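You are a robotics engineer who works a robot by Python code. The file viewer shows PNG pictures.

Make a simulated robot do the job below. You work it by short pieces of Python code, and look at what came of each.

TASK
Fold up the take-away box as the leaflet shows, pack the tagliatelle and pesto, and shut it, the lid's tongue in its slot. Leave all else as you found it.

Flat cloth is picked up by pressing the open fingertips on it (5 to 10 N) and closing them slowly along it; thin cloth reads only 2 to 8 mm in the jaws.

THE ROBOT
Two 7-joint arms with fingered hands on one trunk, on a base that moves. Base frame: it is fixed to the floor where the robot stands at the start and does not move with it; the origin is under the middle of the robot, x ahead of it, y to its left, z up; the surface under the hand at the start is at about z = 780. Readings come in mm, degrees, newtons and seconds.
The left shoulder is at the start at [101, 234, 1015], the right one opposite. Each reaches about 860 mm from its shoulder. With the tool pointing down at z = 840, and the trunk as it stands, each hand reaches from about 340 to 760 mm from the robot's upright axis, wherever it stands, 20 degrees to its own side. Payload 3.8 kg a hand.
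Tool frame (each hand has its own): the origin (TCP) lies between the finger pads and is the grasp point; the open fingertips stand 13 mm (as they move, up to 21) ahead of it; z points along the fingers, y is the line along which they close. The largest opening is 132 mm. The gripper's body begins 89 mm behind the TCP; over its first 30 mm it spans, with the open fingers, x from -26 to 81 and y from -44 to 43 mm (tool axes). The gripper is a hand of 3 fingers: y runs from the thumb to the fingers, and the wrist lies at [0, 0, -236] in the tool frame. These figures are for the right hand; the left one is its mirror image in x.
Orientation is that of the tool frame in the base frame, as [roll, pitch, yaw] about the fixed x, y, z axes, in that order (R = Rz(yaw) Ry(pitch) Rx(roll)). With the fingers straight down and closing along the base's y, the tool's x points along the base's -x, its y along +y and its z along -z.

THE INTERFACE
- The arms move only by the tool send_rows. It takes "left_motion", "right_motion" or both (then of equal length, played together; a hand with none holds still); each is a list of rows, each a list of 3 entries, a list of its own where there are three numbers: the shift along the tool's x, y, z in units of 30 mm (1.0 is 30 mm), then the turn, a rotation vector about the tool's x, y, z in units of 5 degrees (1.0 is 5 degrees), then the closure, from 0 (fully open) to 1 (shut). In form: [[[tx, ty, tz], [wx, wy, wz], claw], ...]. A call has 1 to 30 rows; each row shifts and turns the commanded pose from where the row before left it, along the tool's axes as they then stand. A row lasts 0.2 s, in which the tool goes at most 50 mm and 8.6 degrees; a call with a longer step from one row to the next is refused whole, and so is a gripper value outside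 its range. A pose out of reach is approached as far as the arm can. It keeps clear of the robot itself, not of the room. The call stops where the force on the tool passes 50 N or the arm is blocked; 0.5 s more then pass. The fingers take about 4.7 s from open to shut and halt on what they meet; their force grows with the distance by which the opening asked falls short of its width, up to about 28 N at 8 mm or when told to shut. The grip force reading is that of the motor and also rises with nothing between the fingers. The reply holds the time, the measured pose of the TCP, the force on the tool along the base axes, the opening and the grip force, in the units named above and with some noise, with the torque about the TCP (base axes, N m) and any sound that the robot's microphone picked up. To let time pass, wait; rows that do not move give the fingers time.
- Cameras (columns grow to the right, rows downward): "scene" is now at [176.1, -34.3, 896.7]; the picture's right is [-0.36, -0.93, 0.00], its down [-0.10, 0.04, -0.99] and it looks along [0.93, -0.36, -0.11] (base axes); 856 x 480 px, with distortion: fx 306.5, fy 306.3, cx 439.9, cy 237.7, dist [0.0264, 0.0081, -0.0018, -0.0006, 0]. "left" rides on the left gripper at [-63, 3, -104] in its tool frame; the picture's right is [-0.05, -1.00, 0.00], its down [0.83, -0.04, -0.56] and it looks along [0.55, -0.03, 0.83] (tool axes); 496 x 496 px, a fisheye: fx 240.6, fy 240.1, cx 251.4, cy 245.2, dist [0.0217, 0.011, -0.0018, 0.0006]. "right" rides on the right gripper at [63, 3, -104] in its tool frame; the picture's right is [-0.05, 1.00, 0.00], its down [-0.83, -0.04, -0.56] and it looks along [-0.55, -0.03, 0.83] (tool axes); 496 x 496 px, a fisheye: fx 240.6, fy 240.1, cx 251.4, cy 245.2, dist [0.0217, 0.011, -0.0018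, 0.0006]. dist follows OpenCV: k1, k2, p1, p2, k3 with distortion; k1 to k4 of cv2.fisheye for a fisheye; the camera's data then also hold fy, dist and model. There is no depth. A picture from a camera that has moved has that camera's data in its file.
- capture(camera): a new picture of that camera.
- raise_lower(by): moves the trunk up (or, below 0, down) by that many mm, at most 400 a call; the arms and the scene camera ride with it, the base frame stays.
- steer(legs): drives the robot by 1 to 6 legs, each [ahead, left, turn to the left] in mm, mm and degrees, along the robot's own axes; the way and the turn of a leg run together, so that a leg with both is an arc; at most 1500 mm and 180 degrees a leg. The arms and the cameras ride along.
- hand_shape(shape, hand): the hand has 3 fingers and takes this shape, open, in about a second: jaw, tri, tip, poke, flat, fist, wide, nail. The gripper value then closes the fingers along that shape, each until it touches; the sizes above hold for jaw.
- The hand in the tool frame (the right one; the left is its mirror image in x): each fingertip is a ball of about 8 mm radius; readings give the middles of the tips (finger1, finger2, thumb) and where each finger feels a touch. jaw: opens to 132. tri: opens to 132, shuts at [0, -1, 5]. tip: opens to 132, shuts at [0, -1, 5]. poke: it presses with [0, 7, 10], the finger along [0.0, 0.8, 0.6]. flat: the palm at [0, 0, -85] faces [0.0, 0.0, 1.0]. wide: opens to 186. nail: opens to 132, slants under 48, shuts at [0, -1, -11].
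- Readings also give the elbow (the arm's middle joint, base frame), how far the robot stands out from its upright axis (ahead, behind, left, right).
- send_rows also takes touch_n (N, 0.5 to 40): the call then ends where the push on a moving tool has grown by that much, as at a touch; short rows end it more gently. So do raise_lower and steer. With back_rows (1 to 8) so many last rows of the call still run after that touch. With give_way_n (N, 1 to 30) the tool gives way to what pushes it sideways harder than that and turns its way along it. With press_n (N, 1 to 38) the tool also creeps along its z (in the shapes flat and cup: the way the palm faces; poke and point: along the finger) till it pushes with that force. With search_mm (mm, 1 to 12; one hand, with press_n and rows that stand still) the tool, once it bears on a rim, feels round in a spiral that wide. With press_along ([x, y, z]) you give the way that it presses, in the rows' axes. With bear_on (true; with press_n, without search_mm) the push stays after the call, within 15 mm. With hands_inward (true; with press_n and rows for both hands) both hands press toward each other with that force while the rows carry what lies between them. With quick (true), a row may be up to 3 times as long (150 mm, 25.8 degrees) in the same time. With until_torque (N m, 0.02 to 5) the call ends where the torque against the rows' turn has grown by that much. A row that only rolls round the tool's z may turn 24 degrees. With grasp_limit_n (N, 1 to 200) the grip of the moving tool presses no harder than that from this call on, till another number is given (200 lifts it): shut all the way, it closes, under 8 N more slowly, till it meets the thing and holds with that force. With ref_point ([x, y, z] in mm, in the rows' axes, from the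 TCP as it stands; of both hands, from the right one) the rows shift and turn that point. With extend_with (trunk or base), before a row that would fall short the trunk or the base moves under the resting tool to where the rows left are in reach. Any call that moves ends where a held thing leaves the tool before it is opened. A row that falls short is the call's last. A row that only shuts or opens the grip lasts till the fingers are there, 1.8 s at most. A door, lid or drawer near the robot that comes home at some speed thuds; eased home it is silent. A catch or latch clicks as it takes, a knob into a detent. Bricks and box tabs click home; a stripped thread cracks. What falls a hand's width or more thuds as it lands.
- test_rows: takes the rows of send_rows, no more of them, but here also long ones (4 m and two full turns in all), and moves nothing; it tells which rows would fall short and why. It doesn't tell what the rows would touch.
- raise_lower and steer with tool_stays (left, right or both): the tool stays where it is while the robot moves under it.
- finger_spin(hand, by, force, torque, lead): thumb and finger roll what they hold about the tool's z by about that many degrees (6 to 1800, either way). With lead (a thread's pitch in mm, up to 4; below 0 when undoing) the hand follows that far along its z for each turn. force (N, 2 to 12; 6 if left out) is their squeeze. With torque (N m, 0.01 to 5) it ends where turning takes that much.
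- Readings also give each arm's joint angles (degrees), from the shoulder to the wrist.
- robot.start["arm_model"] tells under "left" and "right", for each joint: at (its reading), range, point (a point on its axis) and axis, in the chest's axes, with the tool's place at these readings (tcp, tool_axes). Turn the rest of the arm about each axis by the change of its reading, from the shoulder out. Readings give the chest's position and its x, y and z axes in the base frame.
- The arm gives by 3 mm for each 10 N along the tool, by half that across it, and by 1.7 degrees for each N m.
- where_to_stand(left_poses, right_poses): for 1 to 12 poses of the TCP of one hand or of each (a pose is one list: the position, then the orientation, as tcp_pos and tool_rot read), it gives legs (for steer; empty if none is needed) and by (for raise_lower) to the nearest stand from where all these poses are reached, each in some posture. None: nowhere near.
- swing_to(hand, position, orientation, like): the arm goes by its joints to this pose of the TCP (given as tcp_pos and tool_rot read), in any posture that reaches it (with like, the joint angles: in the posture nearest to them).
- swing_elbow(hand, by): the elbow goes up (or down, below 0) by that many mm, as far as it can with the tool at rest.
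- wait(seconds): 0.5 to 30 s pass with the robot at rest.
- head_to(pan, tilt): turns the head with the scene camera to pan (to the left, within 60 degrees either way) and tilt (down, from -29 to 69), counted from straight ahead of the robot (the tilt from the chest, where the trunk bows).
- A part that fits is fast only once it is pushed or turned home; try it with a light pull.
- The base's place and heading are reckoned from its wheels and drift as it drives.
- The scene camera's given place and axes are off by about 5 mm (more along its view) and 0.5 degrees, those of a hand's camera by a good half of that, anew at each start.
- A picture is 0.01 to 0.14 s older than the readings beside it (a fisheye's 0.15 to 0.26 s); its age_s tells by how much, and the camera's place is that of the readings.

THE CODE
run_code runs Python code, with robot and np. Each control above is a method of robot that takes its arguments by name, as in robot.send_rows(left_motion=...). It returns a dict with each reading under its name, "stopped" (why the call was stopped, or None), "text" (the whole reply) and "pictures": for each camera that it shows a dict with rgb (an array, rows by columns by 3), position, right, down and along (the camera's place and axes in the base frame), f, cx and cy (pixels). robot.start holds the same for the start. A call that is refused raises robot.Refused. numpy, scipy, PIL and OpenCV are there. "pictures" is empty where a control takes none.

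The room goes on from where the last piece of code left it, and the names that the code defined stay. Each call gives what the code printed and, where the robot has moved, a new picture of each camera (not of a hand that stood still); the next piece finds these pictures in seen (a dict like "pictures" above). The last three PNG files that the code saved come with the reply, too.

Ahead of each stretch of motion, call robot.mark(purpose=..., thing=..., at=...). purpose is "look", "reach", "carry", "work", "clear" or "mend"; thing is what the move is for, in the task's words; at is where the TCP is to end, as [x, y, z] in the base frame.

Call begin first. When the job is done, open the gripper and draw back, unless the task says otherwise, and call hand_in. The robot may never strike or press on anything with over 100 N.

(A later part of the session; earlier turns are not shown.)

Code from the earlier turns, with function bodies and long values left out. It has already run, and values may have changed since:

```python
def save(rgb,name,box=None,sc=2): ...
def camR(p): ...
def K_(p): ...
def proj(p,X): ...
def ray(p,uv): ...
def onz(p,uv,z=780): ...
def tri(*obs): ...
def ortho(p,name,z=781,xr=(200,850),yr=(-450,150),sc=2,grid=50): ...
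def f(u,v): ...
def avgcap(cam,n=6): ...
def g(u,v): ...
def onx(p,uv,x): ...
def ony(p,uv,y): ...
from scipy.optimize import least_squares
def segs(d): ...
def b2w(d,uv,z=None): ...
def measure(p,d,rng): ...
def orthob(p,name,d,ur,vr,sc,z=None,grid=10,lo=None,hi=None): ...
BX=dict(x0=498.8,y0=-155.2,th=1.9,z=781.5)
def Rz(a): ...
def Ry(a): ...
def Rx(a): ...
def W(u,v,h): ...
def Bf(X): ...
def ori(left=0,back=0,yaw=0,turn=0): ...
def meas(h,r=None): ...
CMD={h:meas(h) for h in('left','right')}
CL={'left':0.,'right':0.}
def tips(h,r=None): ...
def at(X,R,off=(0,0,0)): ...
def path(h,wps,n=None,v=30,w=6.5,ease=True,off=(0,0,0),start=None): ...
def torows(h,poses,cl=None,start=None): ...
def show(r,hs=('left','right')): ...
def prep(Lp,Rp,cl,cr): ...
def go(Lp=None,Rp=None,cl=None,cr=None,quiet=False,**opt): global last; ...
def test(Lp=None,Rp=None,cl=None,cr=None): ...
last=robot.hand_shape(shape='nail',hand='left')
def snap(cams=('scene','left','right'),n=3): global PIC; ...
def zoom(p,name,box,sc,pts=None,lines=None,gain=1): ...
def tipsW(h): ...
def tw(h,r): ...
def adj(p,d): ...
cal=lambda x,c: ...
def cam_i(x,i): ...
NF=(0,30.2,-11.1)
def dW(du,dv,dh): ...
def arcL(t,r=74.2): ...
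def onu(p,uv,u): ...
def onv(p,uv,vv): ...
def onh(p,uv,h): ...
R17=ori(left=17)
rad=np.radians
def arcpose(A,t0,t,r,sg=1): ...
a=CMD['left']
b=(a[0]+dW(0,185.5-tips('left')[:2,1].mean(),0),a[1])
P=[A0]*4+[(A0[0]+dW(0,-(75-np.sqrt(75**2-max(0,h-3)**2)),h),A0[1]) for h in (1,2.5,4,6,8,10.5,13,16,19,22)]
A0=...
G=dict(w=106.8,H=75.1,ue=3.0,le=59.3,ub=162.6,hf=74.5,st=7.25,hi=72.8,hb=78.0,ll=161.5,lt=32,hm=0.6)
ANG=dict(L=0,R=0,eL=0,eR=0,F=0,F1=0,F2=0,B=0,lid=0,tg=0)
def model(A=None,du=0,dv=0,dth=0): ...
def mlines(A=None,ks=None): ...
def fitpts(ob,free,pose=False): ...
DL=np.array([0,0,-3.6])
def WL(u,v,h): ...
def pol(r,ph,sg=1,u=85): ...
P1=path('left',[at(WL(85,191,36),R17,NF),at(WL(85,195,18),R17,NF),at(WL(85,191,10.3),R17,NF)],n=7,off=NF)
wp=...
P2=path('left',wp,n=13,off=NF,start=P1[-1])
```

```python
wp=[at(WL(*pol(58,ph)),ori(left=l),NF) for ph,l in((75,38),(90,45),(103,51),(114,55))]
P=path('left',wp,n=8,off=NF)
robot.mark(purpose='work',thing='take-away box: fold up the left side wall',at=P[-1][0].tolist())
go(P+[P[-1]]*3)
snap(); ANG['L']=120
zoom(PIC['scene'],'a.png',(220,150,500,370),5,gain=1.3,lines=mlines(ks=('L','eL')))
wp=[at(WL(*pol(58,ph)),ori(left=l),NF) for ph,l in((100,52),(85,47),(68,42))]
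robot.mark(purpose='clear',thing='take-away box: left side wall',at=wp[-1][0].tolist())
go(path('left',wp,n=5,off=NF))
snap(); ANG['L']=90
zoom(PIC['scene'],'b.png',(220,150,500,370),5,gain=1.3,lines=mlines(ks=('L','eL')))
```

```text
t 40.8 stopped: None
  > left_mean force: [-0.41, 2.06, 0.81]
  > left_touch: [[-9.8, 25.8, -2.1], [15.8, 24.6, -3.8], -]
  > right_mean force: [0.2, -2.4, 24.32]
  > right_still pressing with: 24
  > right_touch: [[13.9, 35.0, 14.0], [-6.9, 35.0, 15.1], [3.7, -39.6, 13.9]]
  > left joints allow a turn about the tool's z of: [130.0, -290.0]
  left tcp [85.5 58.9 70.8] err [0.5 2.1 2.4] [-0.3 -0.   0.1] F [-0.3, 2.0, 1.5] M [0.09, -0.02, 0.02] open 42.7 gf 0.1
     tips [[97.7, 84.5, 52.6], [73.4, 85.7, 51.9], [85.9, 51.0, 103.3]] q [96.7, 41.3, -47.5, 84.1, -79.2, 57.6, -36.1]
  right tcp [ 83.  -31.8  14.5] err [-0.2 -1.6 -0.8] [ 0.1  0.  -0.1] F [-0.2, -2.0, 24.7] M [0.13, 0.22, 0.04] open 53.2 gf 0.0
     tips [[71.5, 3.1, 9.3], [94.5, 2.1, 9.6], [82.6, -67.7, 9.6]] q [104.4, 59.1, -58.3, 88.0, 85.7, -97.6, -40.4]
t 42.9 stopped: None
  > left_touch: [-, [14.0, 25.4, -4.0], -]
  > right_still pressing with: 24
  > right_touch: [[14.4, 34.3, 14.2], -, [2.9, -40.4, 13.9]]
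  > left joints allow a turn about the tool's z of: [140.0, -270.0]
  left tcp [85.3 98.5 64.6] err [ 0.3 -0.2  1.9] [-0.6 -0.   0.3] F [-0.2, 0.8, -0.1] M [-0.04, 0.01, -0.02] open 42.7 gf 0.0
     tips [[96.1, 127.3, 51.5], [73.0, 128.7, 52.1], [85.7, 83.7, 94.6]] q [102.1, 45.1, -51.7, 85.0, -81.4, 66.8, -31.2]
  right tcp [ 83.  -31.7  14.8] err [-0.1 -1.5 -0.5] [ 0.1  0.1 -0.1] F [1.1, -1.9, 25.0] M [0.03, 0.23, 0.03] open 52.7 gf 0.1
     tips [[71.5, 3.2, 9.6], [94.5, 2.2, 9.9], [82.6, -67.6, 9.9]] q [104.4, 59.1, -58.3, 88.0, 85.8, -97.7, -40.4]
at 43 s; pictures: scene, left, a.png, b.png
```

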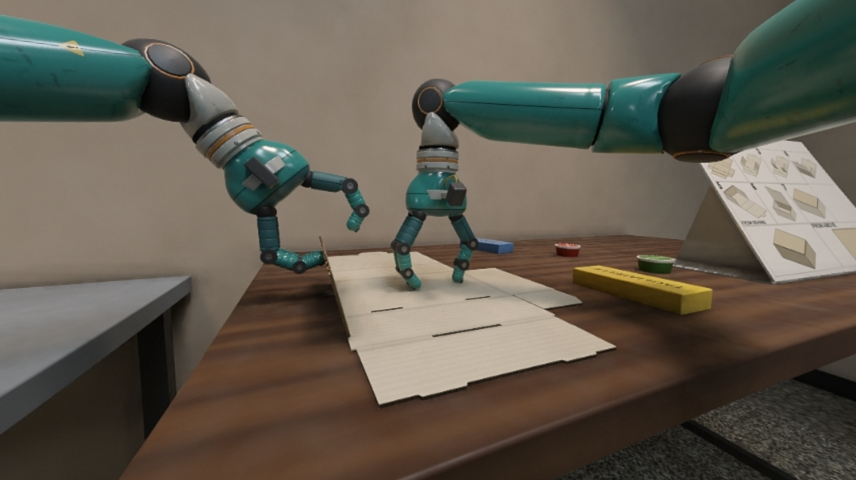

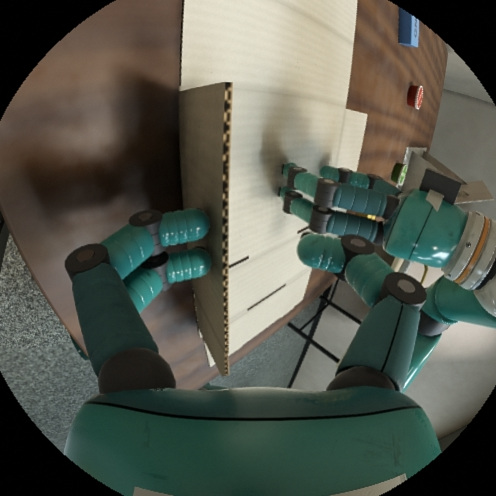

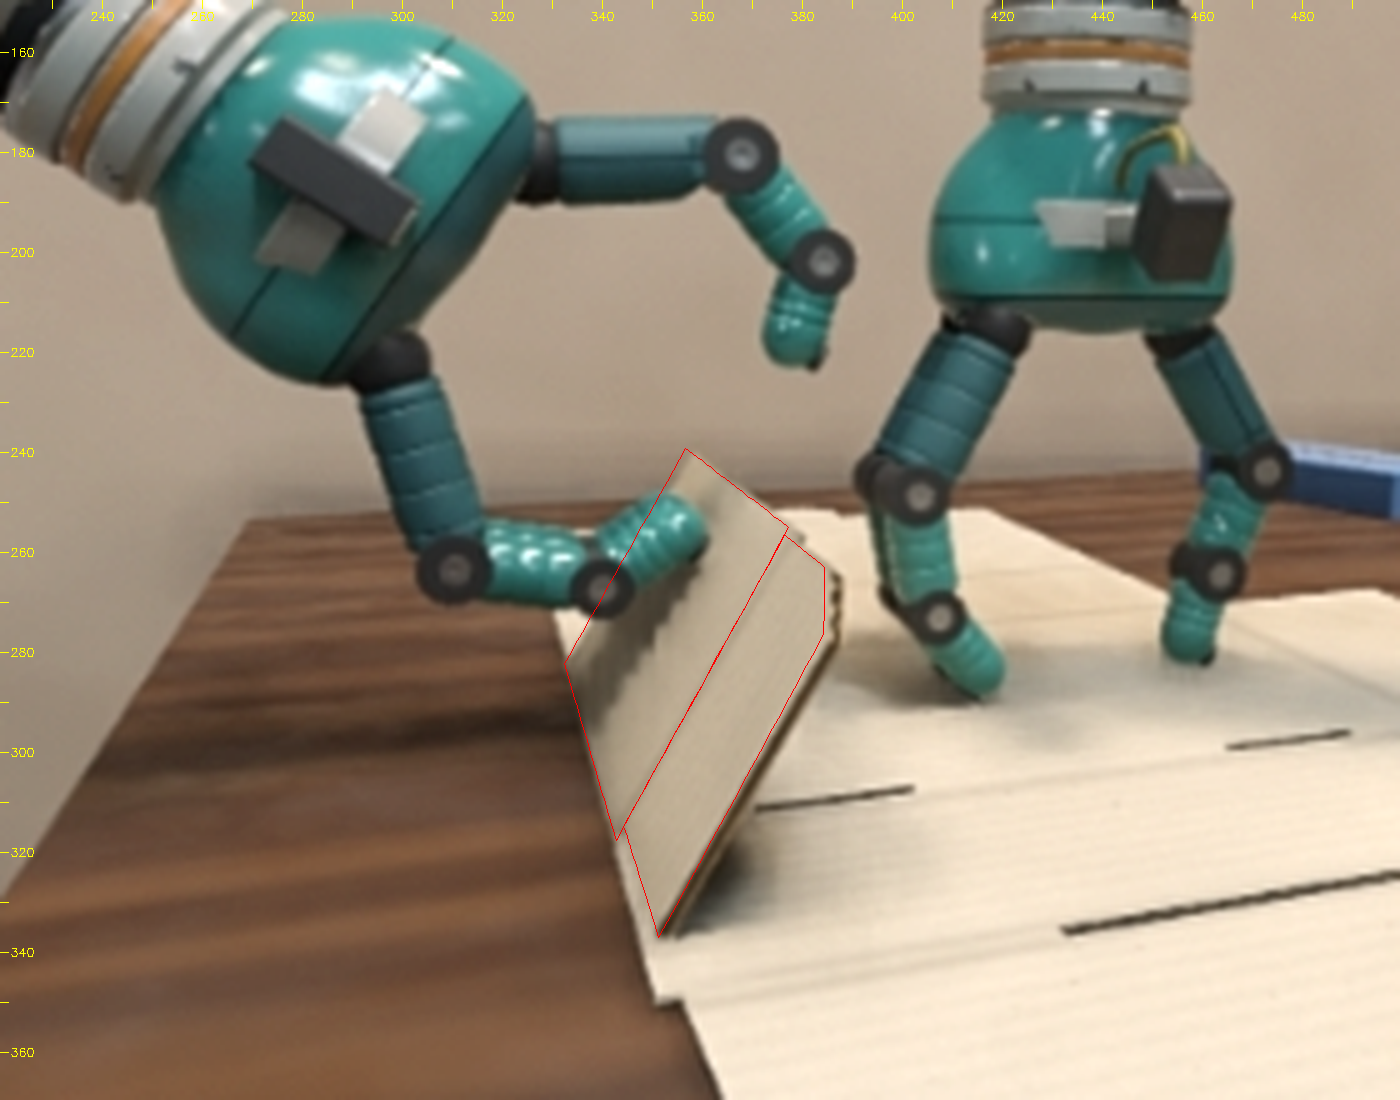

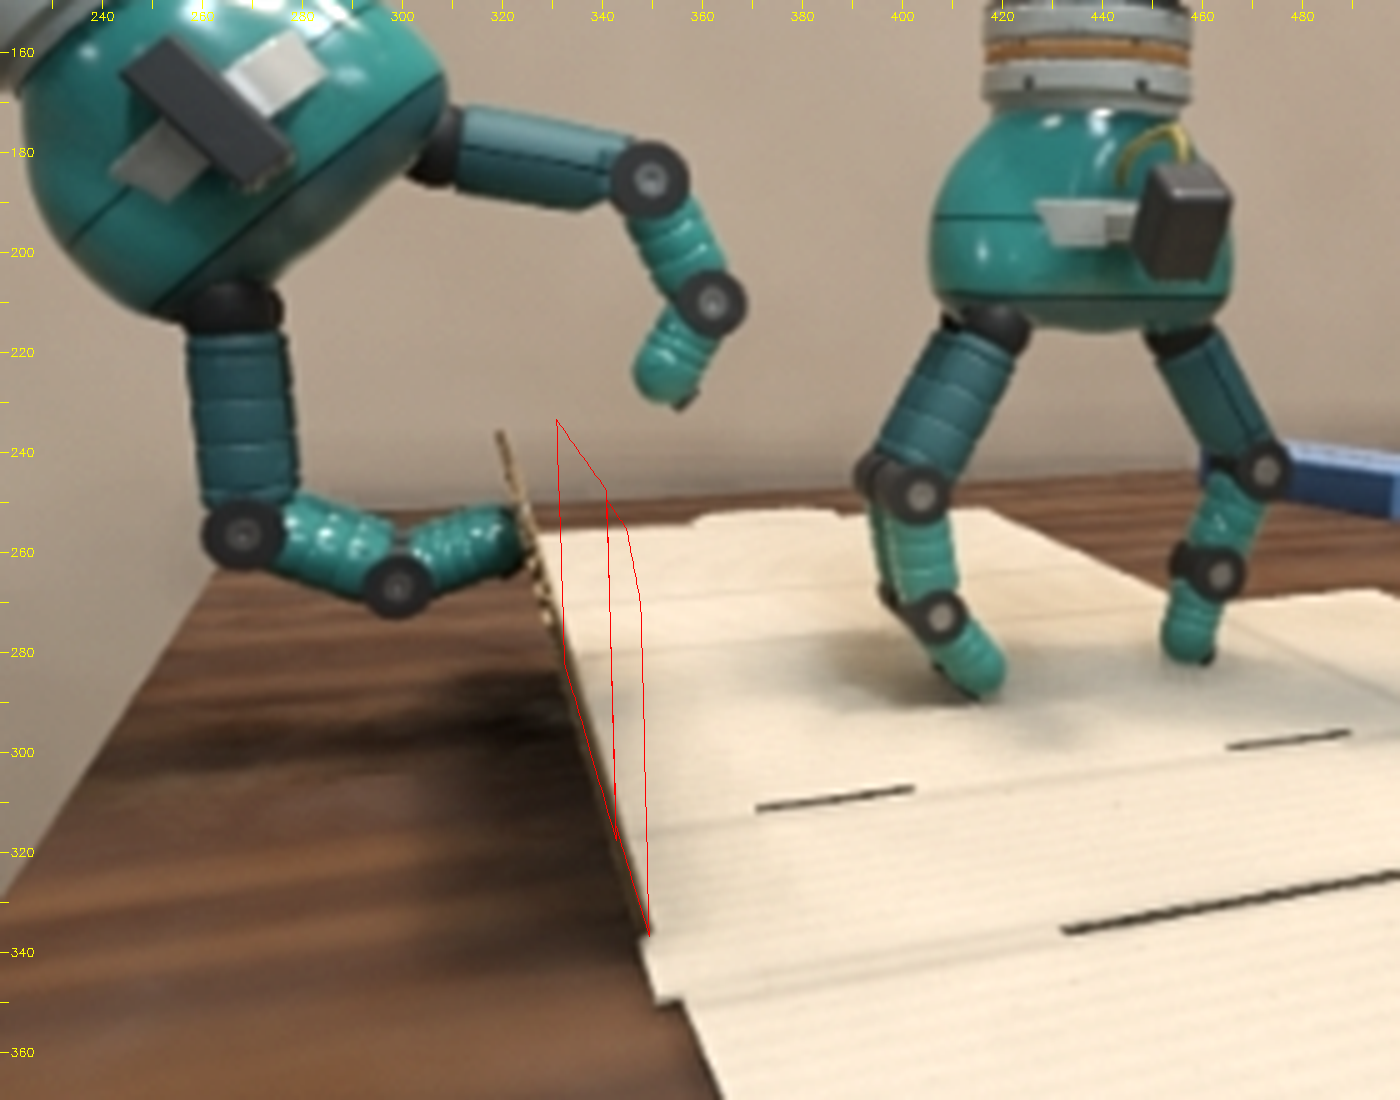

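```python
print(onu(PIC['scene'],(403,248.5),60),onu(PIC['scene'],(390,246),104),onu(PIC['scene'],(406,205),95))
def NFc(c): return (0,30.2-(c-.67)*66,-11.1)
seq=[(58,74,44,.67),(58,86,48,.67),(57,99,52,.67),(56,110,55,.70),(55,116,56,.74),(54,119,56,.78),(53,122,55,.82),(52,125,53,.86),(51,128,51,.90),(50,131,48,.94),(49,134,46,.97),(48,136,44,.97),(48,138,43,.97)]
P=[at(WL(*pol(r,ph))+[0,0,-1.5],ori(left=l),NFc(c)) for r,ph,l,c in seq]
robot.mark(purpose='work',thing='take-away box: crease the left side wall',at=P[-1][0].tolist())
go(P+[P[-1]]*4,cl=[q[3] for q in seq]); print(last['left_fingertips'])
snap(); ANG['L']=148
zoom(PIC['scene'],'a.png',(220,150,500,370),5,gain=1.3,lines=mlines(ks=('L','eL')))
```

```text
[60.   23.97 62.52] [104.    30.65  60.43] [ 95.     9.01 119.31]
t 46.8 stopped: None
  > left_mean force: [-0.95, 6.79, 10.07]
  > left_touch: [[-11.0, 9.9, -3.8], [13.1, 11.7, -4.7], [5.3, -4.7, -3.8]]
  > right_mean force: [1.44, -0.73, 24.39]
  > right_still pressing with: 24
  > right_touch: [[14.2, 34.7, 13.7], [-6.6, 36.2, 15.2], [3.6, -39.3, 13.7]]
  > left joints allow a turn about the tool's z of: [140.0, -270.0]
  left tcp [85.7 57.3 35.4] err [0.7 1.3 8.8] [-0.1 -0.2  0.4] F [-0.4, 5.2, 12.7] M [0.15, 0.03, -0.01] open 3.5 gf 0.0
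     tips [[97.0, 71.3, 37.6], [73.3, 71.2, 37.4], [85.8, 56.7, 50.6]] q [101.9, 39.0, -54.2, 80.9, -84.8, 63.0, -31.1]
  right tcp [ 82.5 -30.9  15.7] err [-0.6 -0.7  0.4] [ 0.1  0.  -0.1] F [2.6, -1.3, 24.4] M [0.07, 0.19, 0.02] open 51.8 gf 0.1
     tips [[70.4, 3.5, 11.3], [94.1, 4.6, 11.0], [83.4, -65.5, 11.4]] q [104.4, 59.0, -58.3, 88.0, 85.6, -97.6, -40.3]
[[-11.4, 8.7, -11.1], [12.3, 8.8, -11.1], [-0.2, -10.8, -10.7]]
at 47 s; pictures: scene, left, a.png
```

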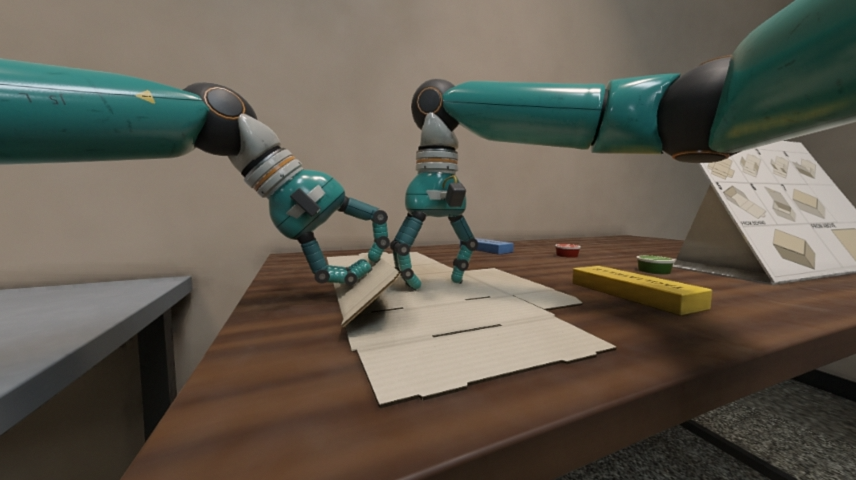

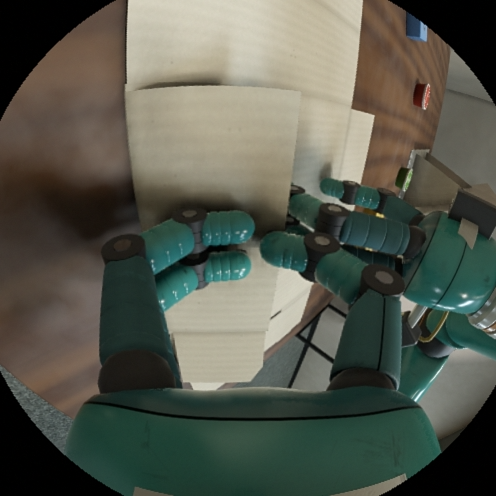

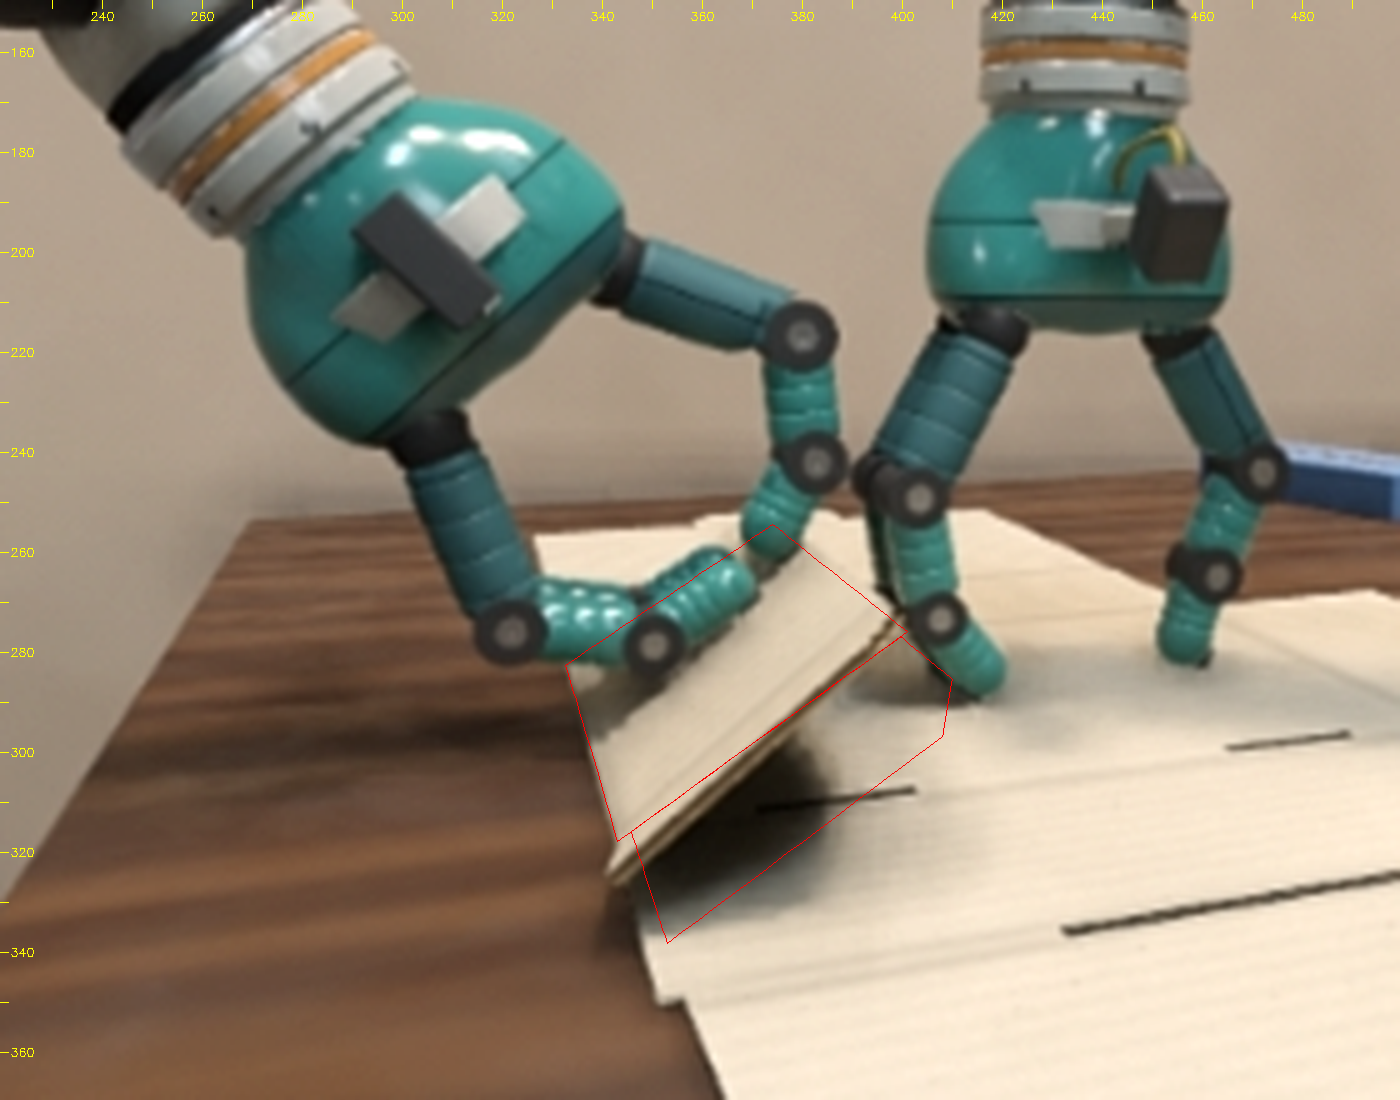

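```python
NS=NFc(.97)
wp=[at(WL(*pol(r,ph)),ori(left=l),NS) for r,ph,l in((50,118,48),(53,95,48),(58,70,42),(68,48,34))]
robot.mark(purpose='clear',thing='take-away box: left side wall',at=wp[-1][0].tolist())
go(path('left',wp,n=9,off=NS))
snap(); ANG['L']=90
zoom(PIC['scene'],'b.png',(220,150,500,370),5,gain=1.3,lines=mlines(ks=('L','eL')))
```

```text
t 49.0 stopped: None
  > left_touch: [-, -, [-0.3, -34.9, -7.9]]
  > right_still pressing with: 24
  > right_touch: [[13.6, 34.4, 14.0], -, [3.1, -39.1, 14.1]]
  > left joints allow a turn about the tool's z of: [140.0, -200.0]
  left tcp [ 84.8 138.9  46.6] err [-0.2  1.5  2.5] [-0.5 -0.   0. ] F [0.2, -0.2, 0.7] M [0.0, 0.02, 0.0] open 3.1 gf 0.2
     tips [[97.1, 152.7, 48.4], [72.9, 153.3, 49.2], [84.8, 136.2, 63.1]] q [103.2, 48.3, -53.9, 86.3, -82.6, 72.5, -30.9]
  right tcp [ 82.5 -31.2  15.6] err [-0.6 -1.   0.3] [ 0.1  0.1 -0.1] F [0.4, -1.0, 24.8] M [0.03, 0.23, 0.02] open 51.8 gf 0.0
     tips [[70.4, 3.2, 11.2], [95.3, 2.8, 11.1], [83.4, -65.8, 11.3]] q [104.4, 59.0, -58.3, 88.0, 85.8, -97.6, -40.3]
at 49 s; pictures: scene, left, b.png
```

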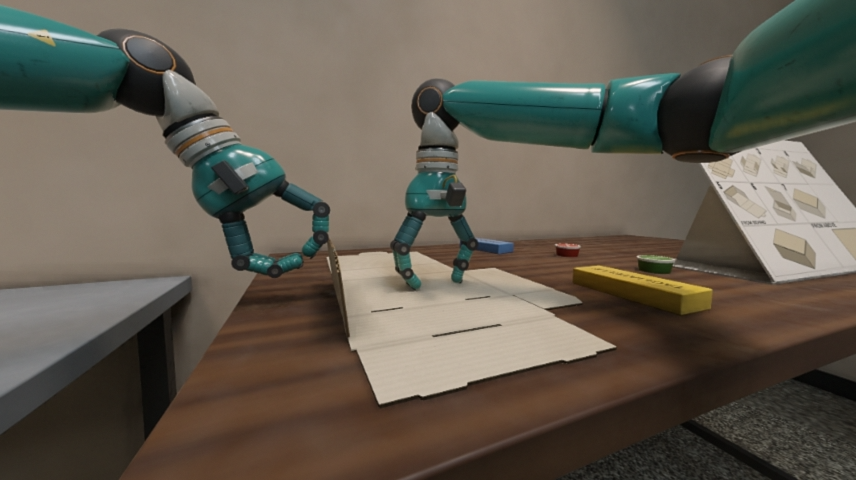

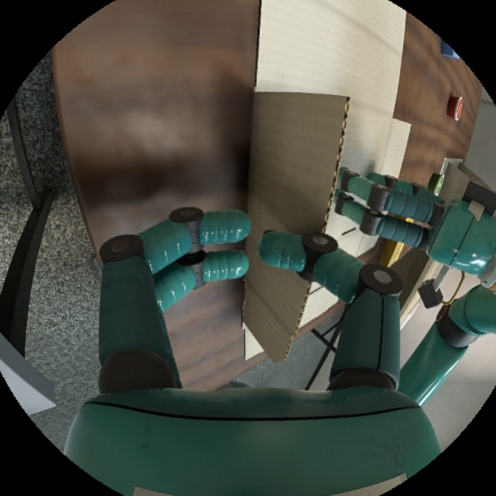

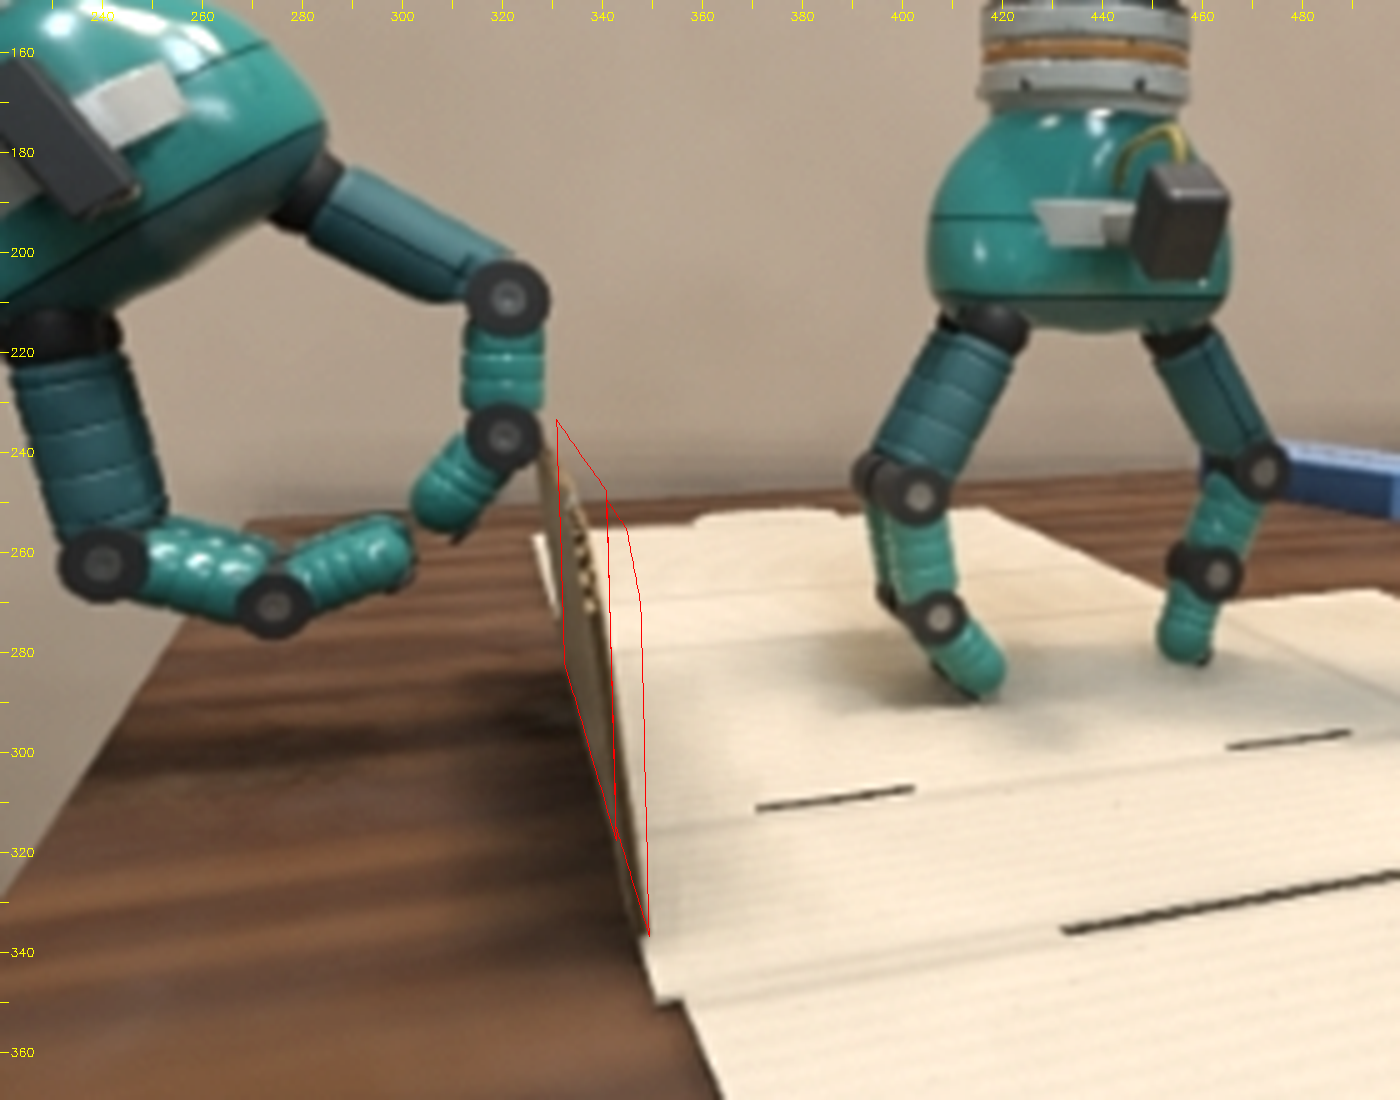

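```python
CMD['left']=meas('left'); CMD['right']=meas('right')
RM17=ori(left=-17,yaw=-180)
Lw=[at(WL(85,152,80),ori(left=28),NS),at(WL(85,135,102),ori(left=20),NS)]
Rw=[at(W(85,-55,55),ori(yaw=-15))]
L1=path('left',Lw,n=4,off=NS);R1=path('right',Rw,n=4)
NC=(0,-1,-11)
L2=path('left',[at(WL(85,70,108),ori(left=6),NC),at(WL(85,40,85),ori(),NC),at(WL(85,35,50),ori(),NC),at(WL(85,35,14),ori(),NC)],n=24,off=NC,start=L1[-1])
R2=path('right',[at(W(85,-125,55),ori(left=-6,yaw=-90)),at(W(85,-160,35),ori(left=-13,yaw=-145)),at(W(85,-193,13),RM17,NF)],n=24,start=R1[-1])
test(L1+L2,R1+R2)
```

```text
every row is in reach
left fingertips at the last pose, as now bent (base frame): [[598.0, -107.0, 790.0], [574.0, -108.0, 791.0], [587.0, -129.0, 792.0]]
right fingertips at the last pose, as now bent (base frame): [[604.0, -346.0, 764.0], [580.0, -347.0, 764.0], [590.0, -281.0, 785.0]]
at 49 s; pictures: scene
```

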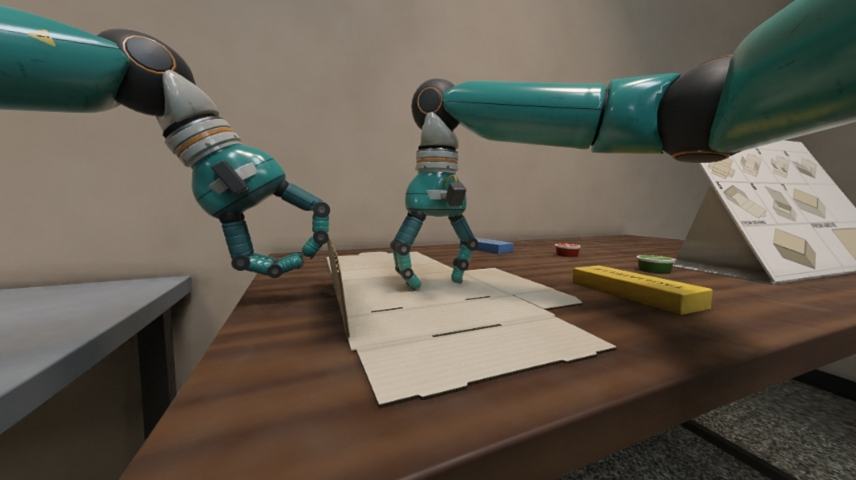

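```python
robot.mark(purpose='reach',thing='take-away box: right side wall and floor',at=R2[-1][0].tolist())
go(L1,R1,quiet=True)
last=robot.hand_shape(shape='nail',hand='right'); CL['right']=0
go(L2,R2,cr=0.67)
robot.mark(purpose='work',thing='take-away box: hold the floor down',at=(L2[-1][0]-[0,0,4]).tolist())
go([CMD['left']]*6,press_n=22,bear_on=True)
snap(); ANG['L']=82
T=np.r_[tipsW('left'),tipsW('right')]
zoom(PIC['scene'],'a.png',(300,150,620,370),4.5,T,gain=1.3,lines=mlines(ks=('L','eL','R','eR')))
zoom(PIC['right'],'b.png',(60,60,460,400),3,T,lines=mlines(ks=('R','eR')))
```

```text
t 57.0 stopped: None
  > left_touch: [[-10.5, 10.3, -3.0], [12.1, 9.8, -2.4], [-0.1, -10.9, -3.6]]
  > right_touch: [[11.4, 31.3, -5.0], [-11.9, 30.8, -5.2], -]
  > left joints allow a turn about the tool's z of: [140.0, -200.0]
  > right joints allow a turn about the tool's z of: [60.0, -280.0]
  left tcp [84.7 34.9 -2.5] err [-0.3 -1.1 -1.9] [ 0.2 -0.2 -0.2] F [-0.2, -0.5, 2.4] M [0.0, 0.0, -0.01] open 3.9 gf 0.0
     tips [[96.8, 44.7, 9.0], [72.8, 45.3, 7.8], [84.6, 23.2, 9.6]] q [124.3, 10.8, -73.5, 42.4, -92.1, 90.9, -30.2]
  right tcp [  85.6 -161.6    1.8] err [ 0.6 -0.8 -9.4] [-0.6  0.1  0.3] F [2.6, -0.1, 7.9] M [-0.25, -0.04, 0.07] open 42.3 gf 0.1
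     tips [[97.3, -192.6, 5.5], [74.7, -192.9, 5.0], [84.8, -134.9, 20.7]] q [92.4, 75.4, -51.5, 78.6, 101.3, -87.8, 112.9]
t 58.9 stopped: None
  > left_mean force: [0.08, 1.59, 17.7]
  > left_still pressing with: 22
  > left_touch: [[-10.1, 8.2, -6.0], [11.6, 8.8, -7.0], [0.1, -6.5, -6.5]]
  > right_mean force: [2.52, 0.72, 8.87]
  > right_touch: [[13.0, 32.1, -3.5], [-12.1, 33.0, -2.8], -]
  > left joints allow a turn about the tool's z of: [140.0, -200.0]
  left tcp [85.3 36.9 -5.7] err [0. 0. 0.] [0. 0. 0.] F [-0.6, 4.6, 16.7] M [0.07, 0.01, 0.01] open 5.5 gf 8.4
     tips [[96.8, 43.7, 8.0], [73.2, 45.1, 8.7], [85.6, 29.5, 9.0]] q [123.8, 10.9, -73.7, 42.6, -92.4, 90.5, -30.1]
  right tcp [  85.1 -161.4    4. ] err [ 0.1 -0.6 -7.2] [-0.9 -0.  -0. ] F [1.4, 0.3, 10.7] M [-0.37, -0.01, 0.06] open 42.3 gf 0.0
     tips [[97.1, -192.9, 4.9], [72.6, -193.3, 5.2], [84.5, -134.6, 22.8]] q [92.5, 75.3, -51.5, 78.5, 101.2, -88.0, 113.1]
at 59 s; pictures: scene, right, left, a.png, b.png
```

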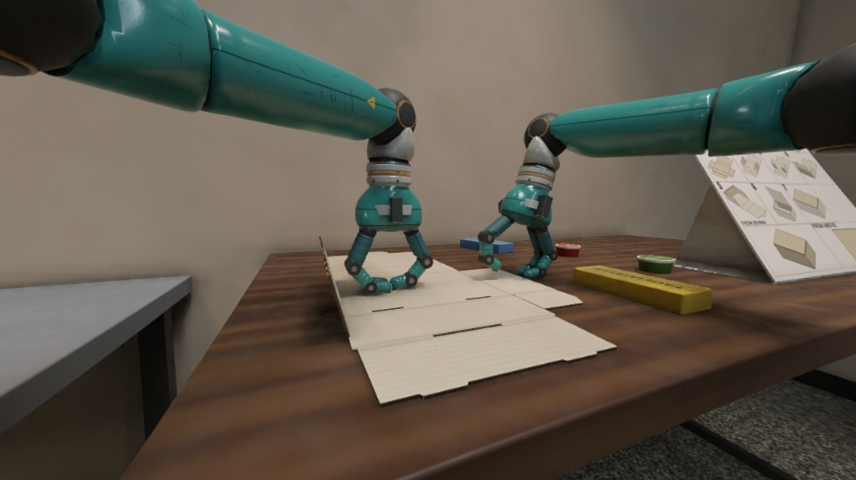

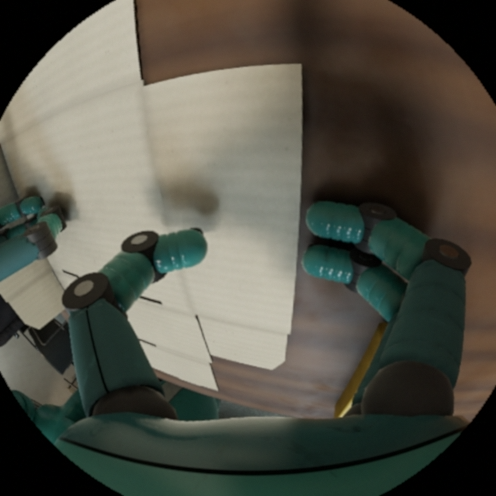

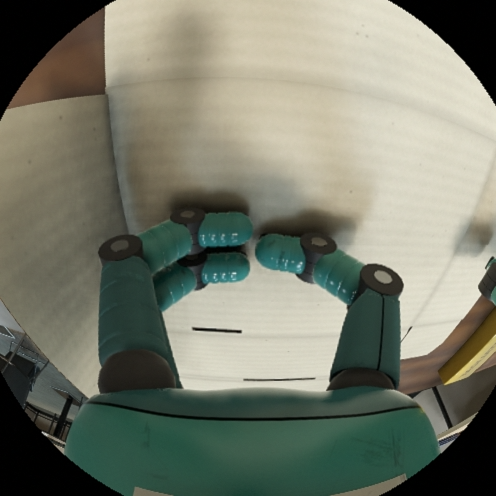

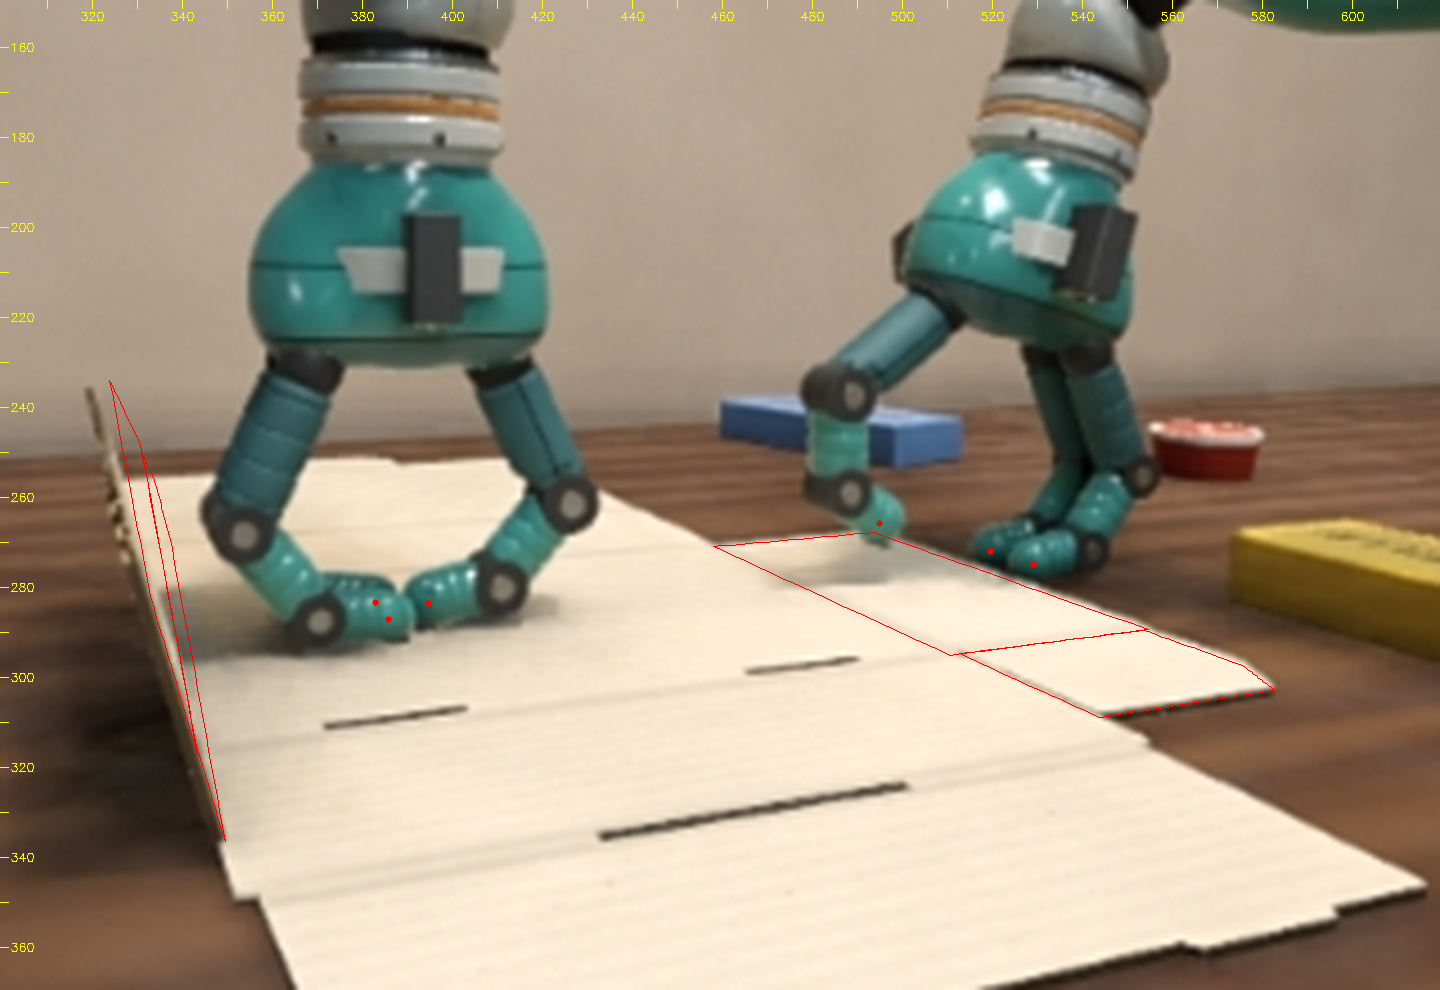

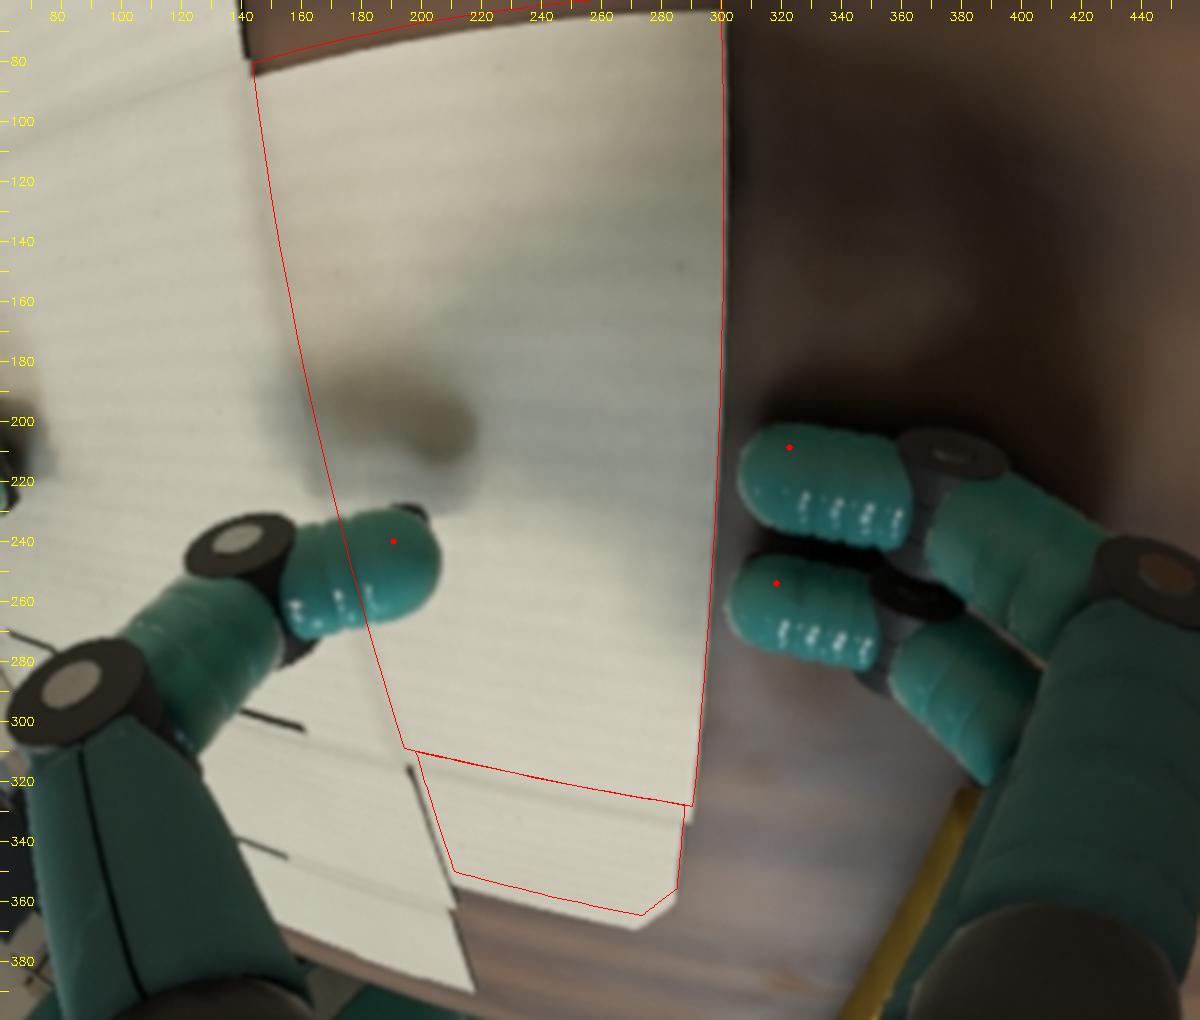

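```python
def sync(h,r=None):
    r=r or last; p,R=meas(h,r); F=np.array(r[h+'_force'],float)
    if np.linalg.norm(F)<1.5: F=F*0
    CMD[h]=(p-R@(np.array([.15,.15,.3])*(R.T@F)),R)
def go(Lp=None,Rp=None,cl=None,cr=None,quiet=False,**opt):
    global last
    kw,full=prep(Lp,Rp,cl,cr)
    r=robot.send_rows(**kw,**opt); last=r
    for h,P in full.items():
        CL[h]=kw[h+'_motion'][-1][2]; CMD[h]=P[-1]
        if r['stopped'] or 'press_n' in opt or 'give_way_n' in opt: sync(h)
    if not quiet or r['stopped']: show(r)
    return r
NE=np.array((0,26.5,-3.2))
a=CMD['right']; b=(a[0]+dW(0,7,1),a[1])
robot.mark(purpose='work',thing='take-away box: fold up the right side wall',at=W(85,-135,50).tolist())
go(None,path('right',[b],n=4,ease=False),press_n=6,press_along=(a[1].T@[0,0,-1]).tolist())
A0=CMD['right']
P=[A0]*4+[(A0[0]+dW(0,(75-np.sqrt(75**2-max(0,h-3)**2)),h),A0[1]) for h in (1,2.5,4,6,8,10.5,13,16,19)]
go(None,P,press_n=9,press_along=(A0[1].T@dW(0,1,0)).tolist())
if last['right_force'][1]<-5:
    A0=CMD['right']; t0=np.degrees(np.arcsin((tips('right')[:2,2].mean()-5)/75)); print(t0)
    E0=A0[0]+A0[1]@NE
    P=[at(E0+dW(0,-73*(np.cos(rad(t))-np.cos(rad(t0))),73*(np.sin(rad(t))-np.sin(rad(t0)))),Rz(BX['th'])@Rx(-(t-t0)*.9)@Rz(-BX['th'])@A0[1],NE) for t in t0+(46-t0)*np.array([.05,.13,.23,.35,.47,.59,.71,.83,.93,1])]
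    go(None,P,press_n=8,press_along=(A0[1].T@dW(0,np.cos(rad(8)),-np.sin(rad(8)))).tolist())
snap(); ANG['L']=77.5; ANG['R']=46
zoom(PIC['scene'],'a.png',(300,150,620,370),4.5,gain=1.3,lines=mlines(ks=('L','eL','R','eR')))
```

```text
t 60.2 stopped: None
  > left_still pressing with: 22
  > left_touch: [[-10.8, 7.4, -6.6], [12.0, 7.7, -7.5], [0.0, -6.4, -7.6]]
  > right_touch: [[12.2, 33.7, -3.3], [-10.6, 34.2, -3.1], -]
  > right joints allow a turn about the tool's z of: [60.0, -280.0]
  left tcp [85.9 36.7 -6.2] err [ 0.6 -0.1 -0.5] [0. 0. 0.] F [-2.6, 5.6, 21.3] M [0.03, -0.02, -0.02] open 4.8 gf 2.9
     tips [[97.4, 43.6, 7.5], [73.3, 43.8, 8.5], [85.5, 31.0, 9.6]] q [123.8, 10.9, -73.7, 42.5, -92.4, 90.4, -30.2]
  right tcp [  82.5 -156.     3.2] err [ 0.2 -0.4  1.2] [0. 0. 0.] F [1.5, -1.6, 3.9] M [-0.13, -0.01, 0.01] open 44.8 gf 0.0
     tips [[94.1, -188.9, 3.7], [70.1, -189.4, 3.9], [82.0, -129.2, 22.0]] q [92.6, 75.1, -51.5, 79.3, 101.2, -88.2, 114.3]
t 63.2 stopped: None
  > left_still pressing with: 22
  > left_touch: [[-10.7, 7.5, -6.8], [11.7, 8.0, -7.5], [0.1, -6.1, -7.4]]
  > right_touch: [[12.1, 25.2, -3.2], [-12.4, 26.4, -2.9], -]
  > right joints allow a turn about the tool's z of: [50.0, -280.0]
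  left tcp [86.  36.7 -6.2] err [ 0.7 -0.1 -0.5] [0.1 0.  0. ] F [-3.8, 6.3, 21.4] M [0.09, 0.02, -0.02] open 4.8 gf 2.9
     tips [[97.5, 43.6, 7.5], [73.7, 45.2, 8.4], [85.6, 31.0, 9.6]] q [123.8, 11.0, -73.7, 42.7, -92.4, 90.5, -30.1]
  right tcp [  83.1 -154.6   18.4] err [ 0.1 -1.5  0.2] [0. 0. 0.] F [0.7, -9.7, -0.7] M [-0.05, 0.01, 0.05] open 42.4 gf 0.0
     tips [[94.4, -185.2, 21.0], [71.4, -186.6, 21.5], [82.7, -127.7, 37.2]] q [94.1, 75.2, -50.8, 79.4, 101.4, -90.1, 115.4]
12.5332748219299
t 65.7 stopped: None
  > left_still pressing with: 22
  > left_touch: [[-11.4, 6.5, -6.8], [12.2, 8.7, -7.1], [-0.4, -6.6, -7.0]]
  > right joints allow a turn about the tool's z of: [40.0, -300.0]
  left tcp [86.  36.8 -6.2] err [ 0.7 -0.  -0.5] [0. 0. 0.] F [-2.7, 5.5, 21.4] M [0.05, 0.01, -0.02] open 4.7 gf 2.7
     tips [[97.5, 43.7, 7.5], [74.2, 43.8, 8.1], [85.6, 31.1, 9.6]] q [123.8, 10.9, -73.7, 42.6, -92.4, 90.4, -30.2]
  right tcp [  82.8 -120.1   36. ] err [0. 0. 0.] [0. 0. 0.] F [-0.6, -0.9, 0.6] M [-0.01, -0.03, -0.02] open 41.8 gf 0.1
     tips [[94.1, -145.3, 53.6], [71.1, -146.4, 54.5], [82.2, -87.5, 39.0]] q [107.5, 63.9, -62.1, 87.4, 80.1, -106.3, 134.4]
at 66 s; pictures: scene, right, a.png
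```

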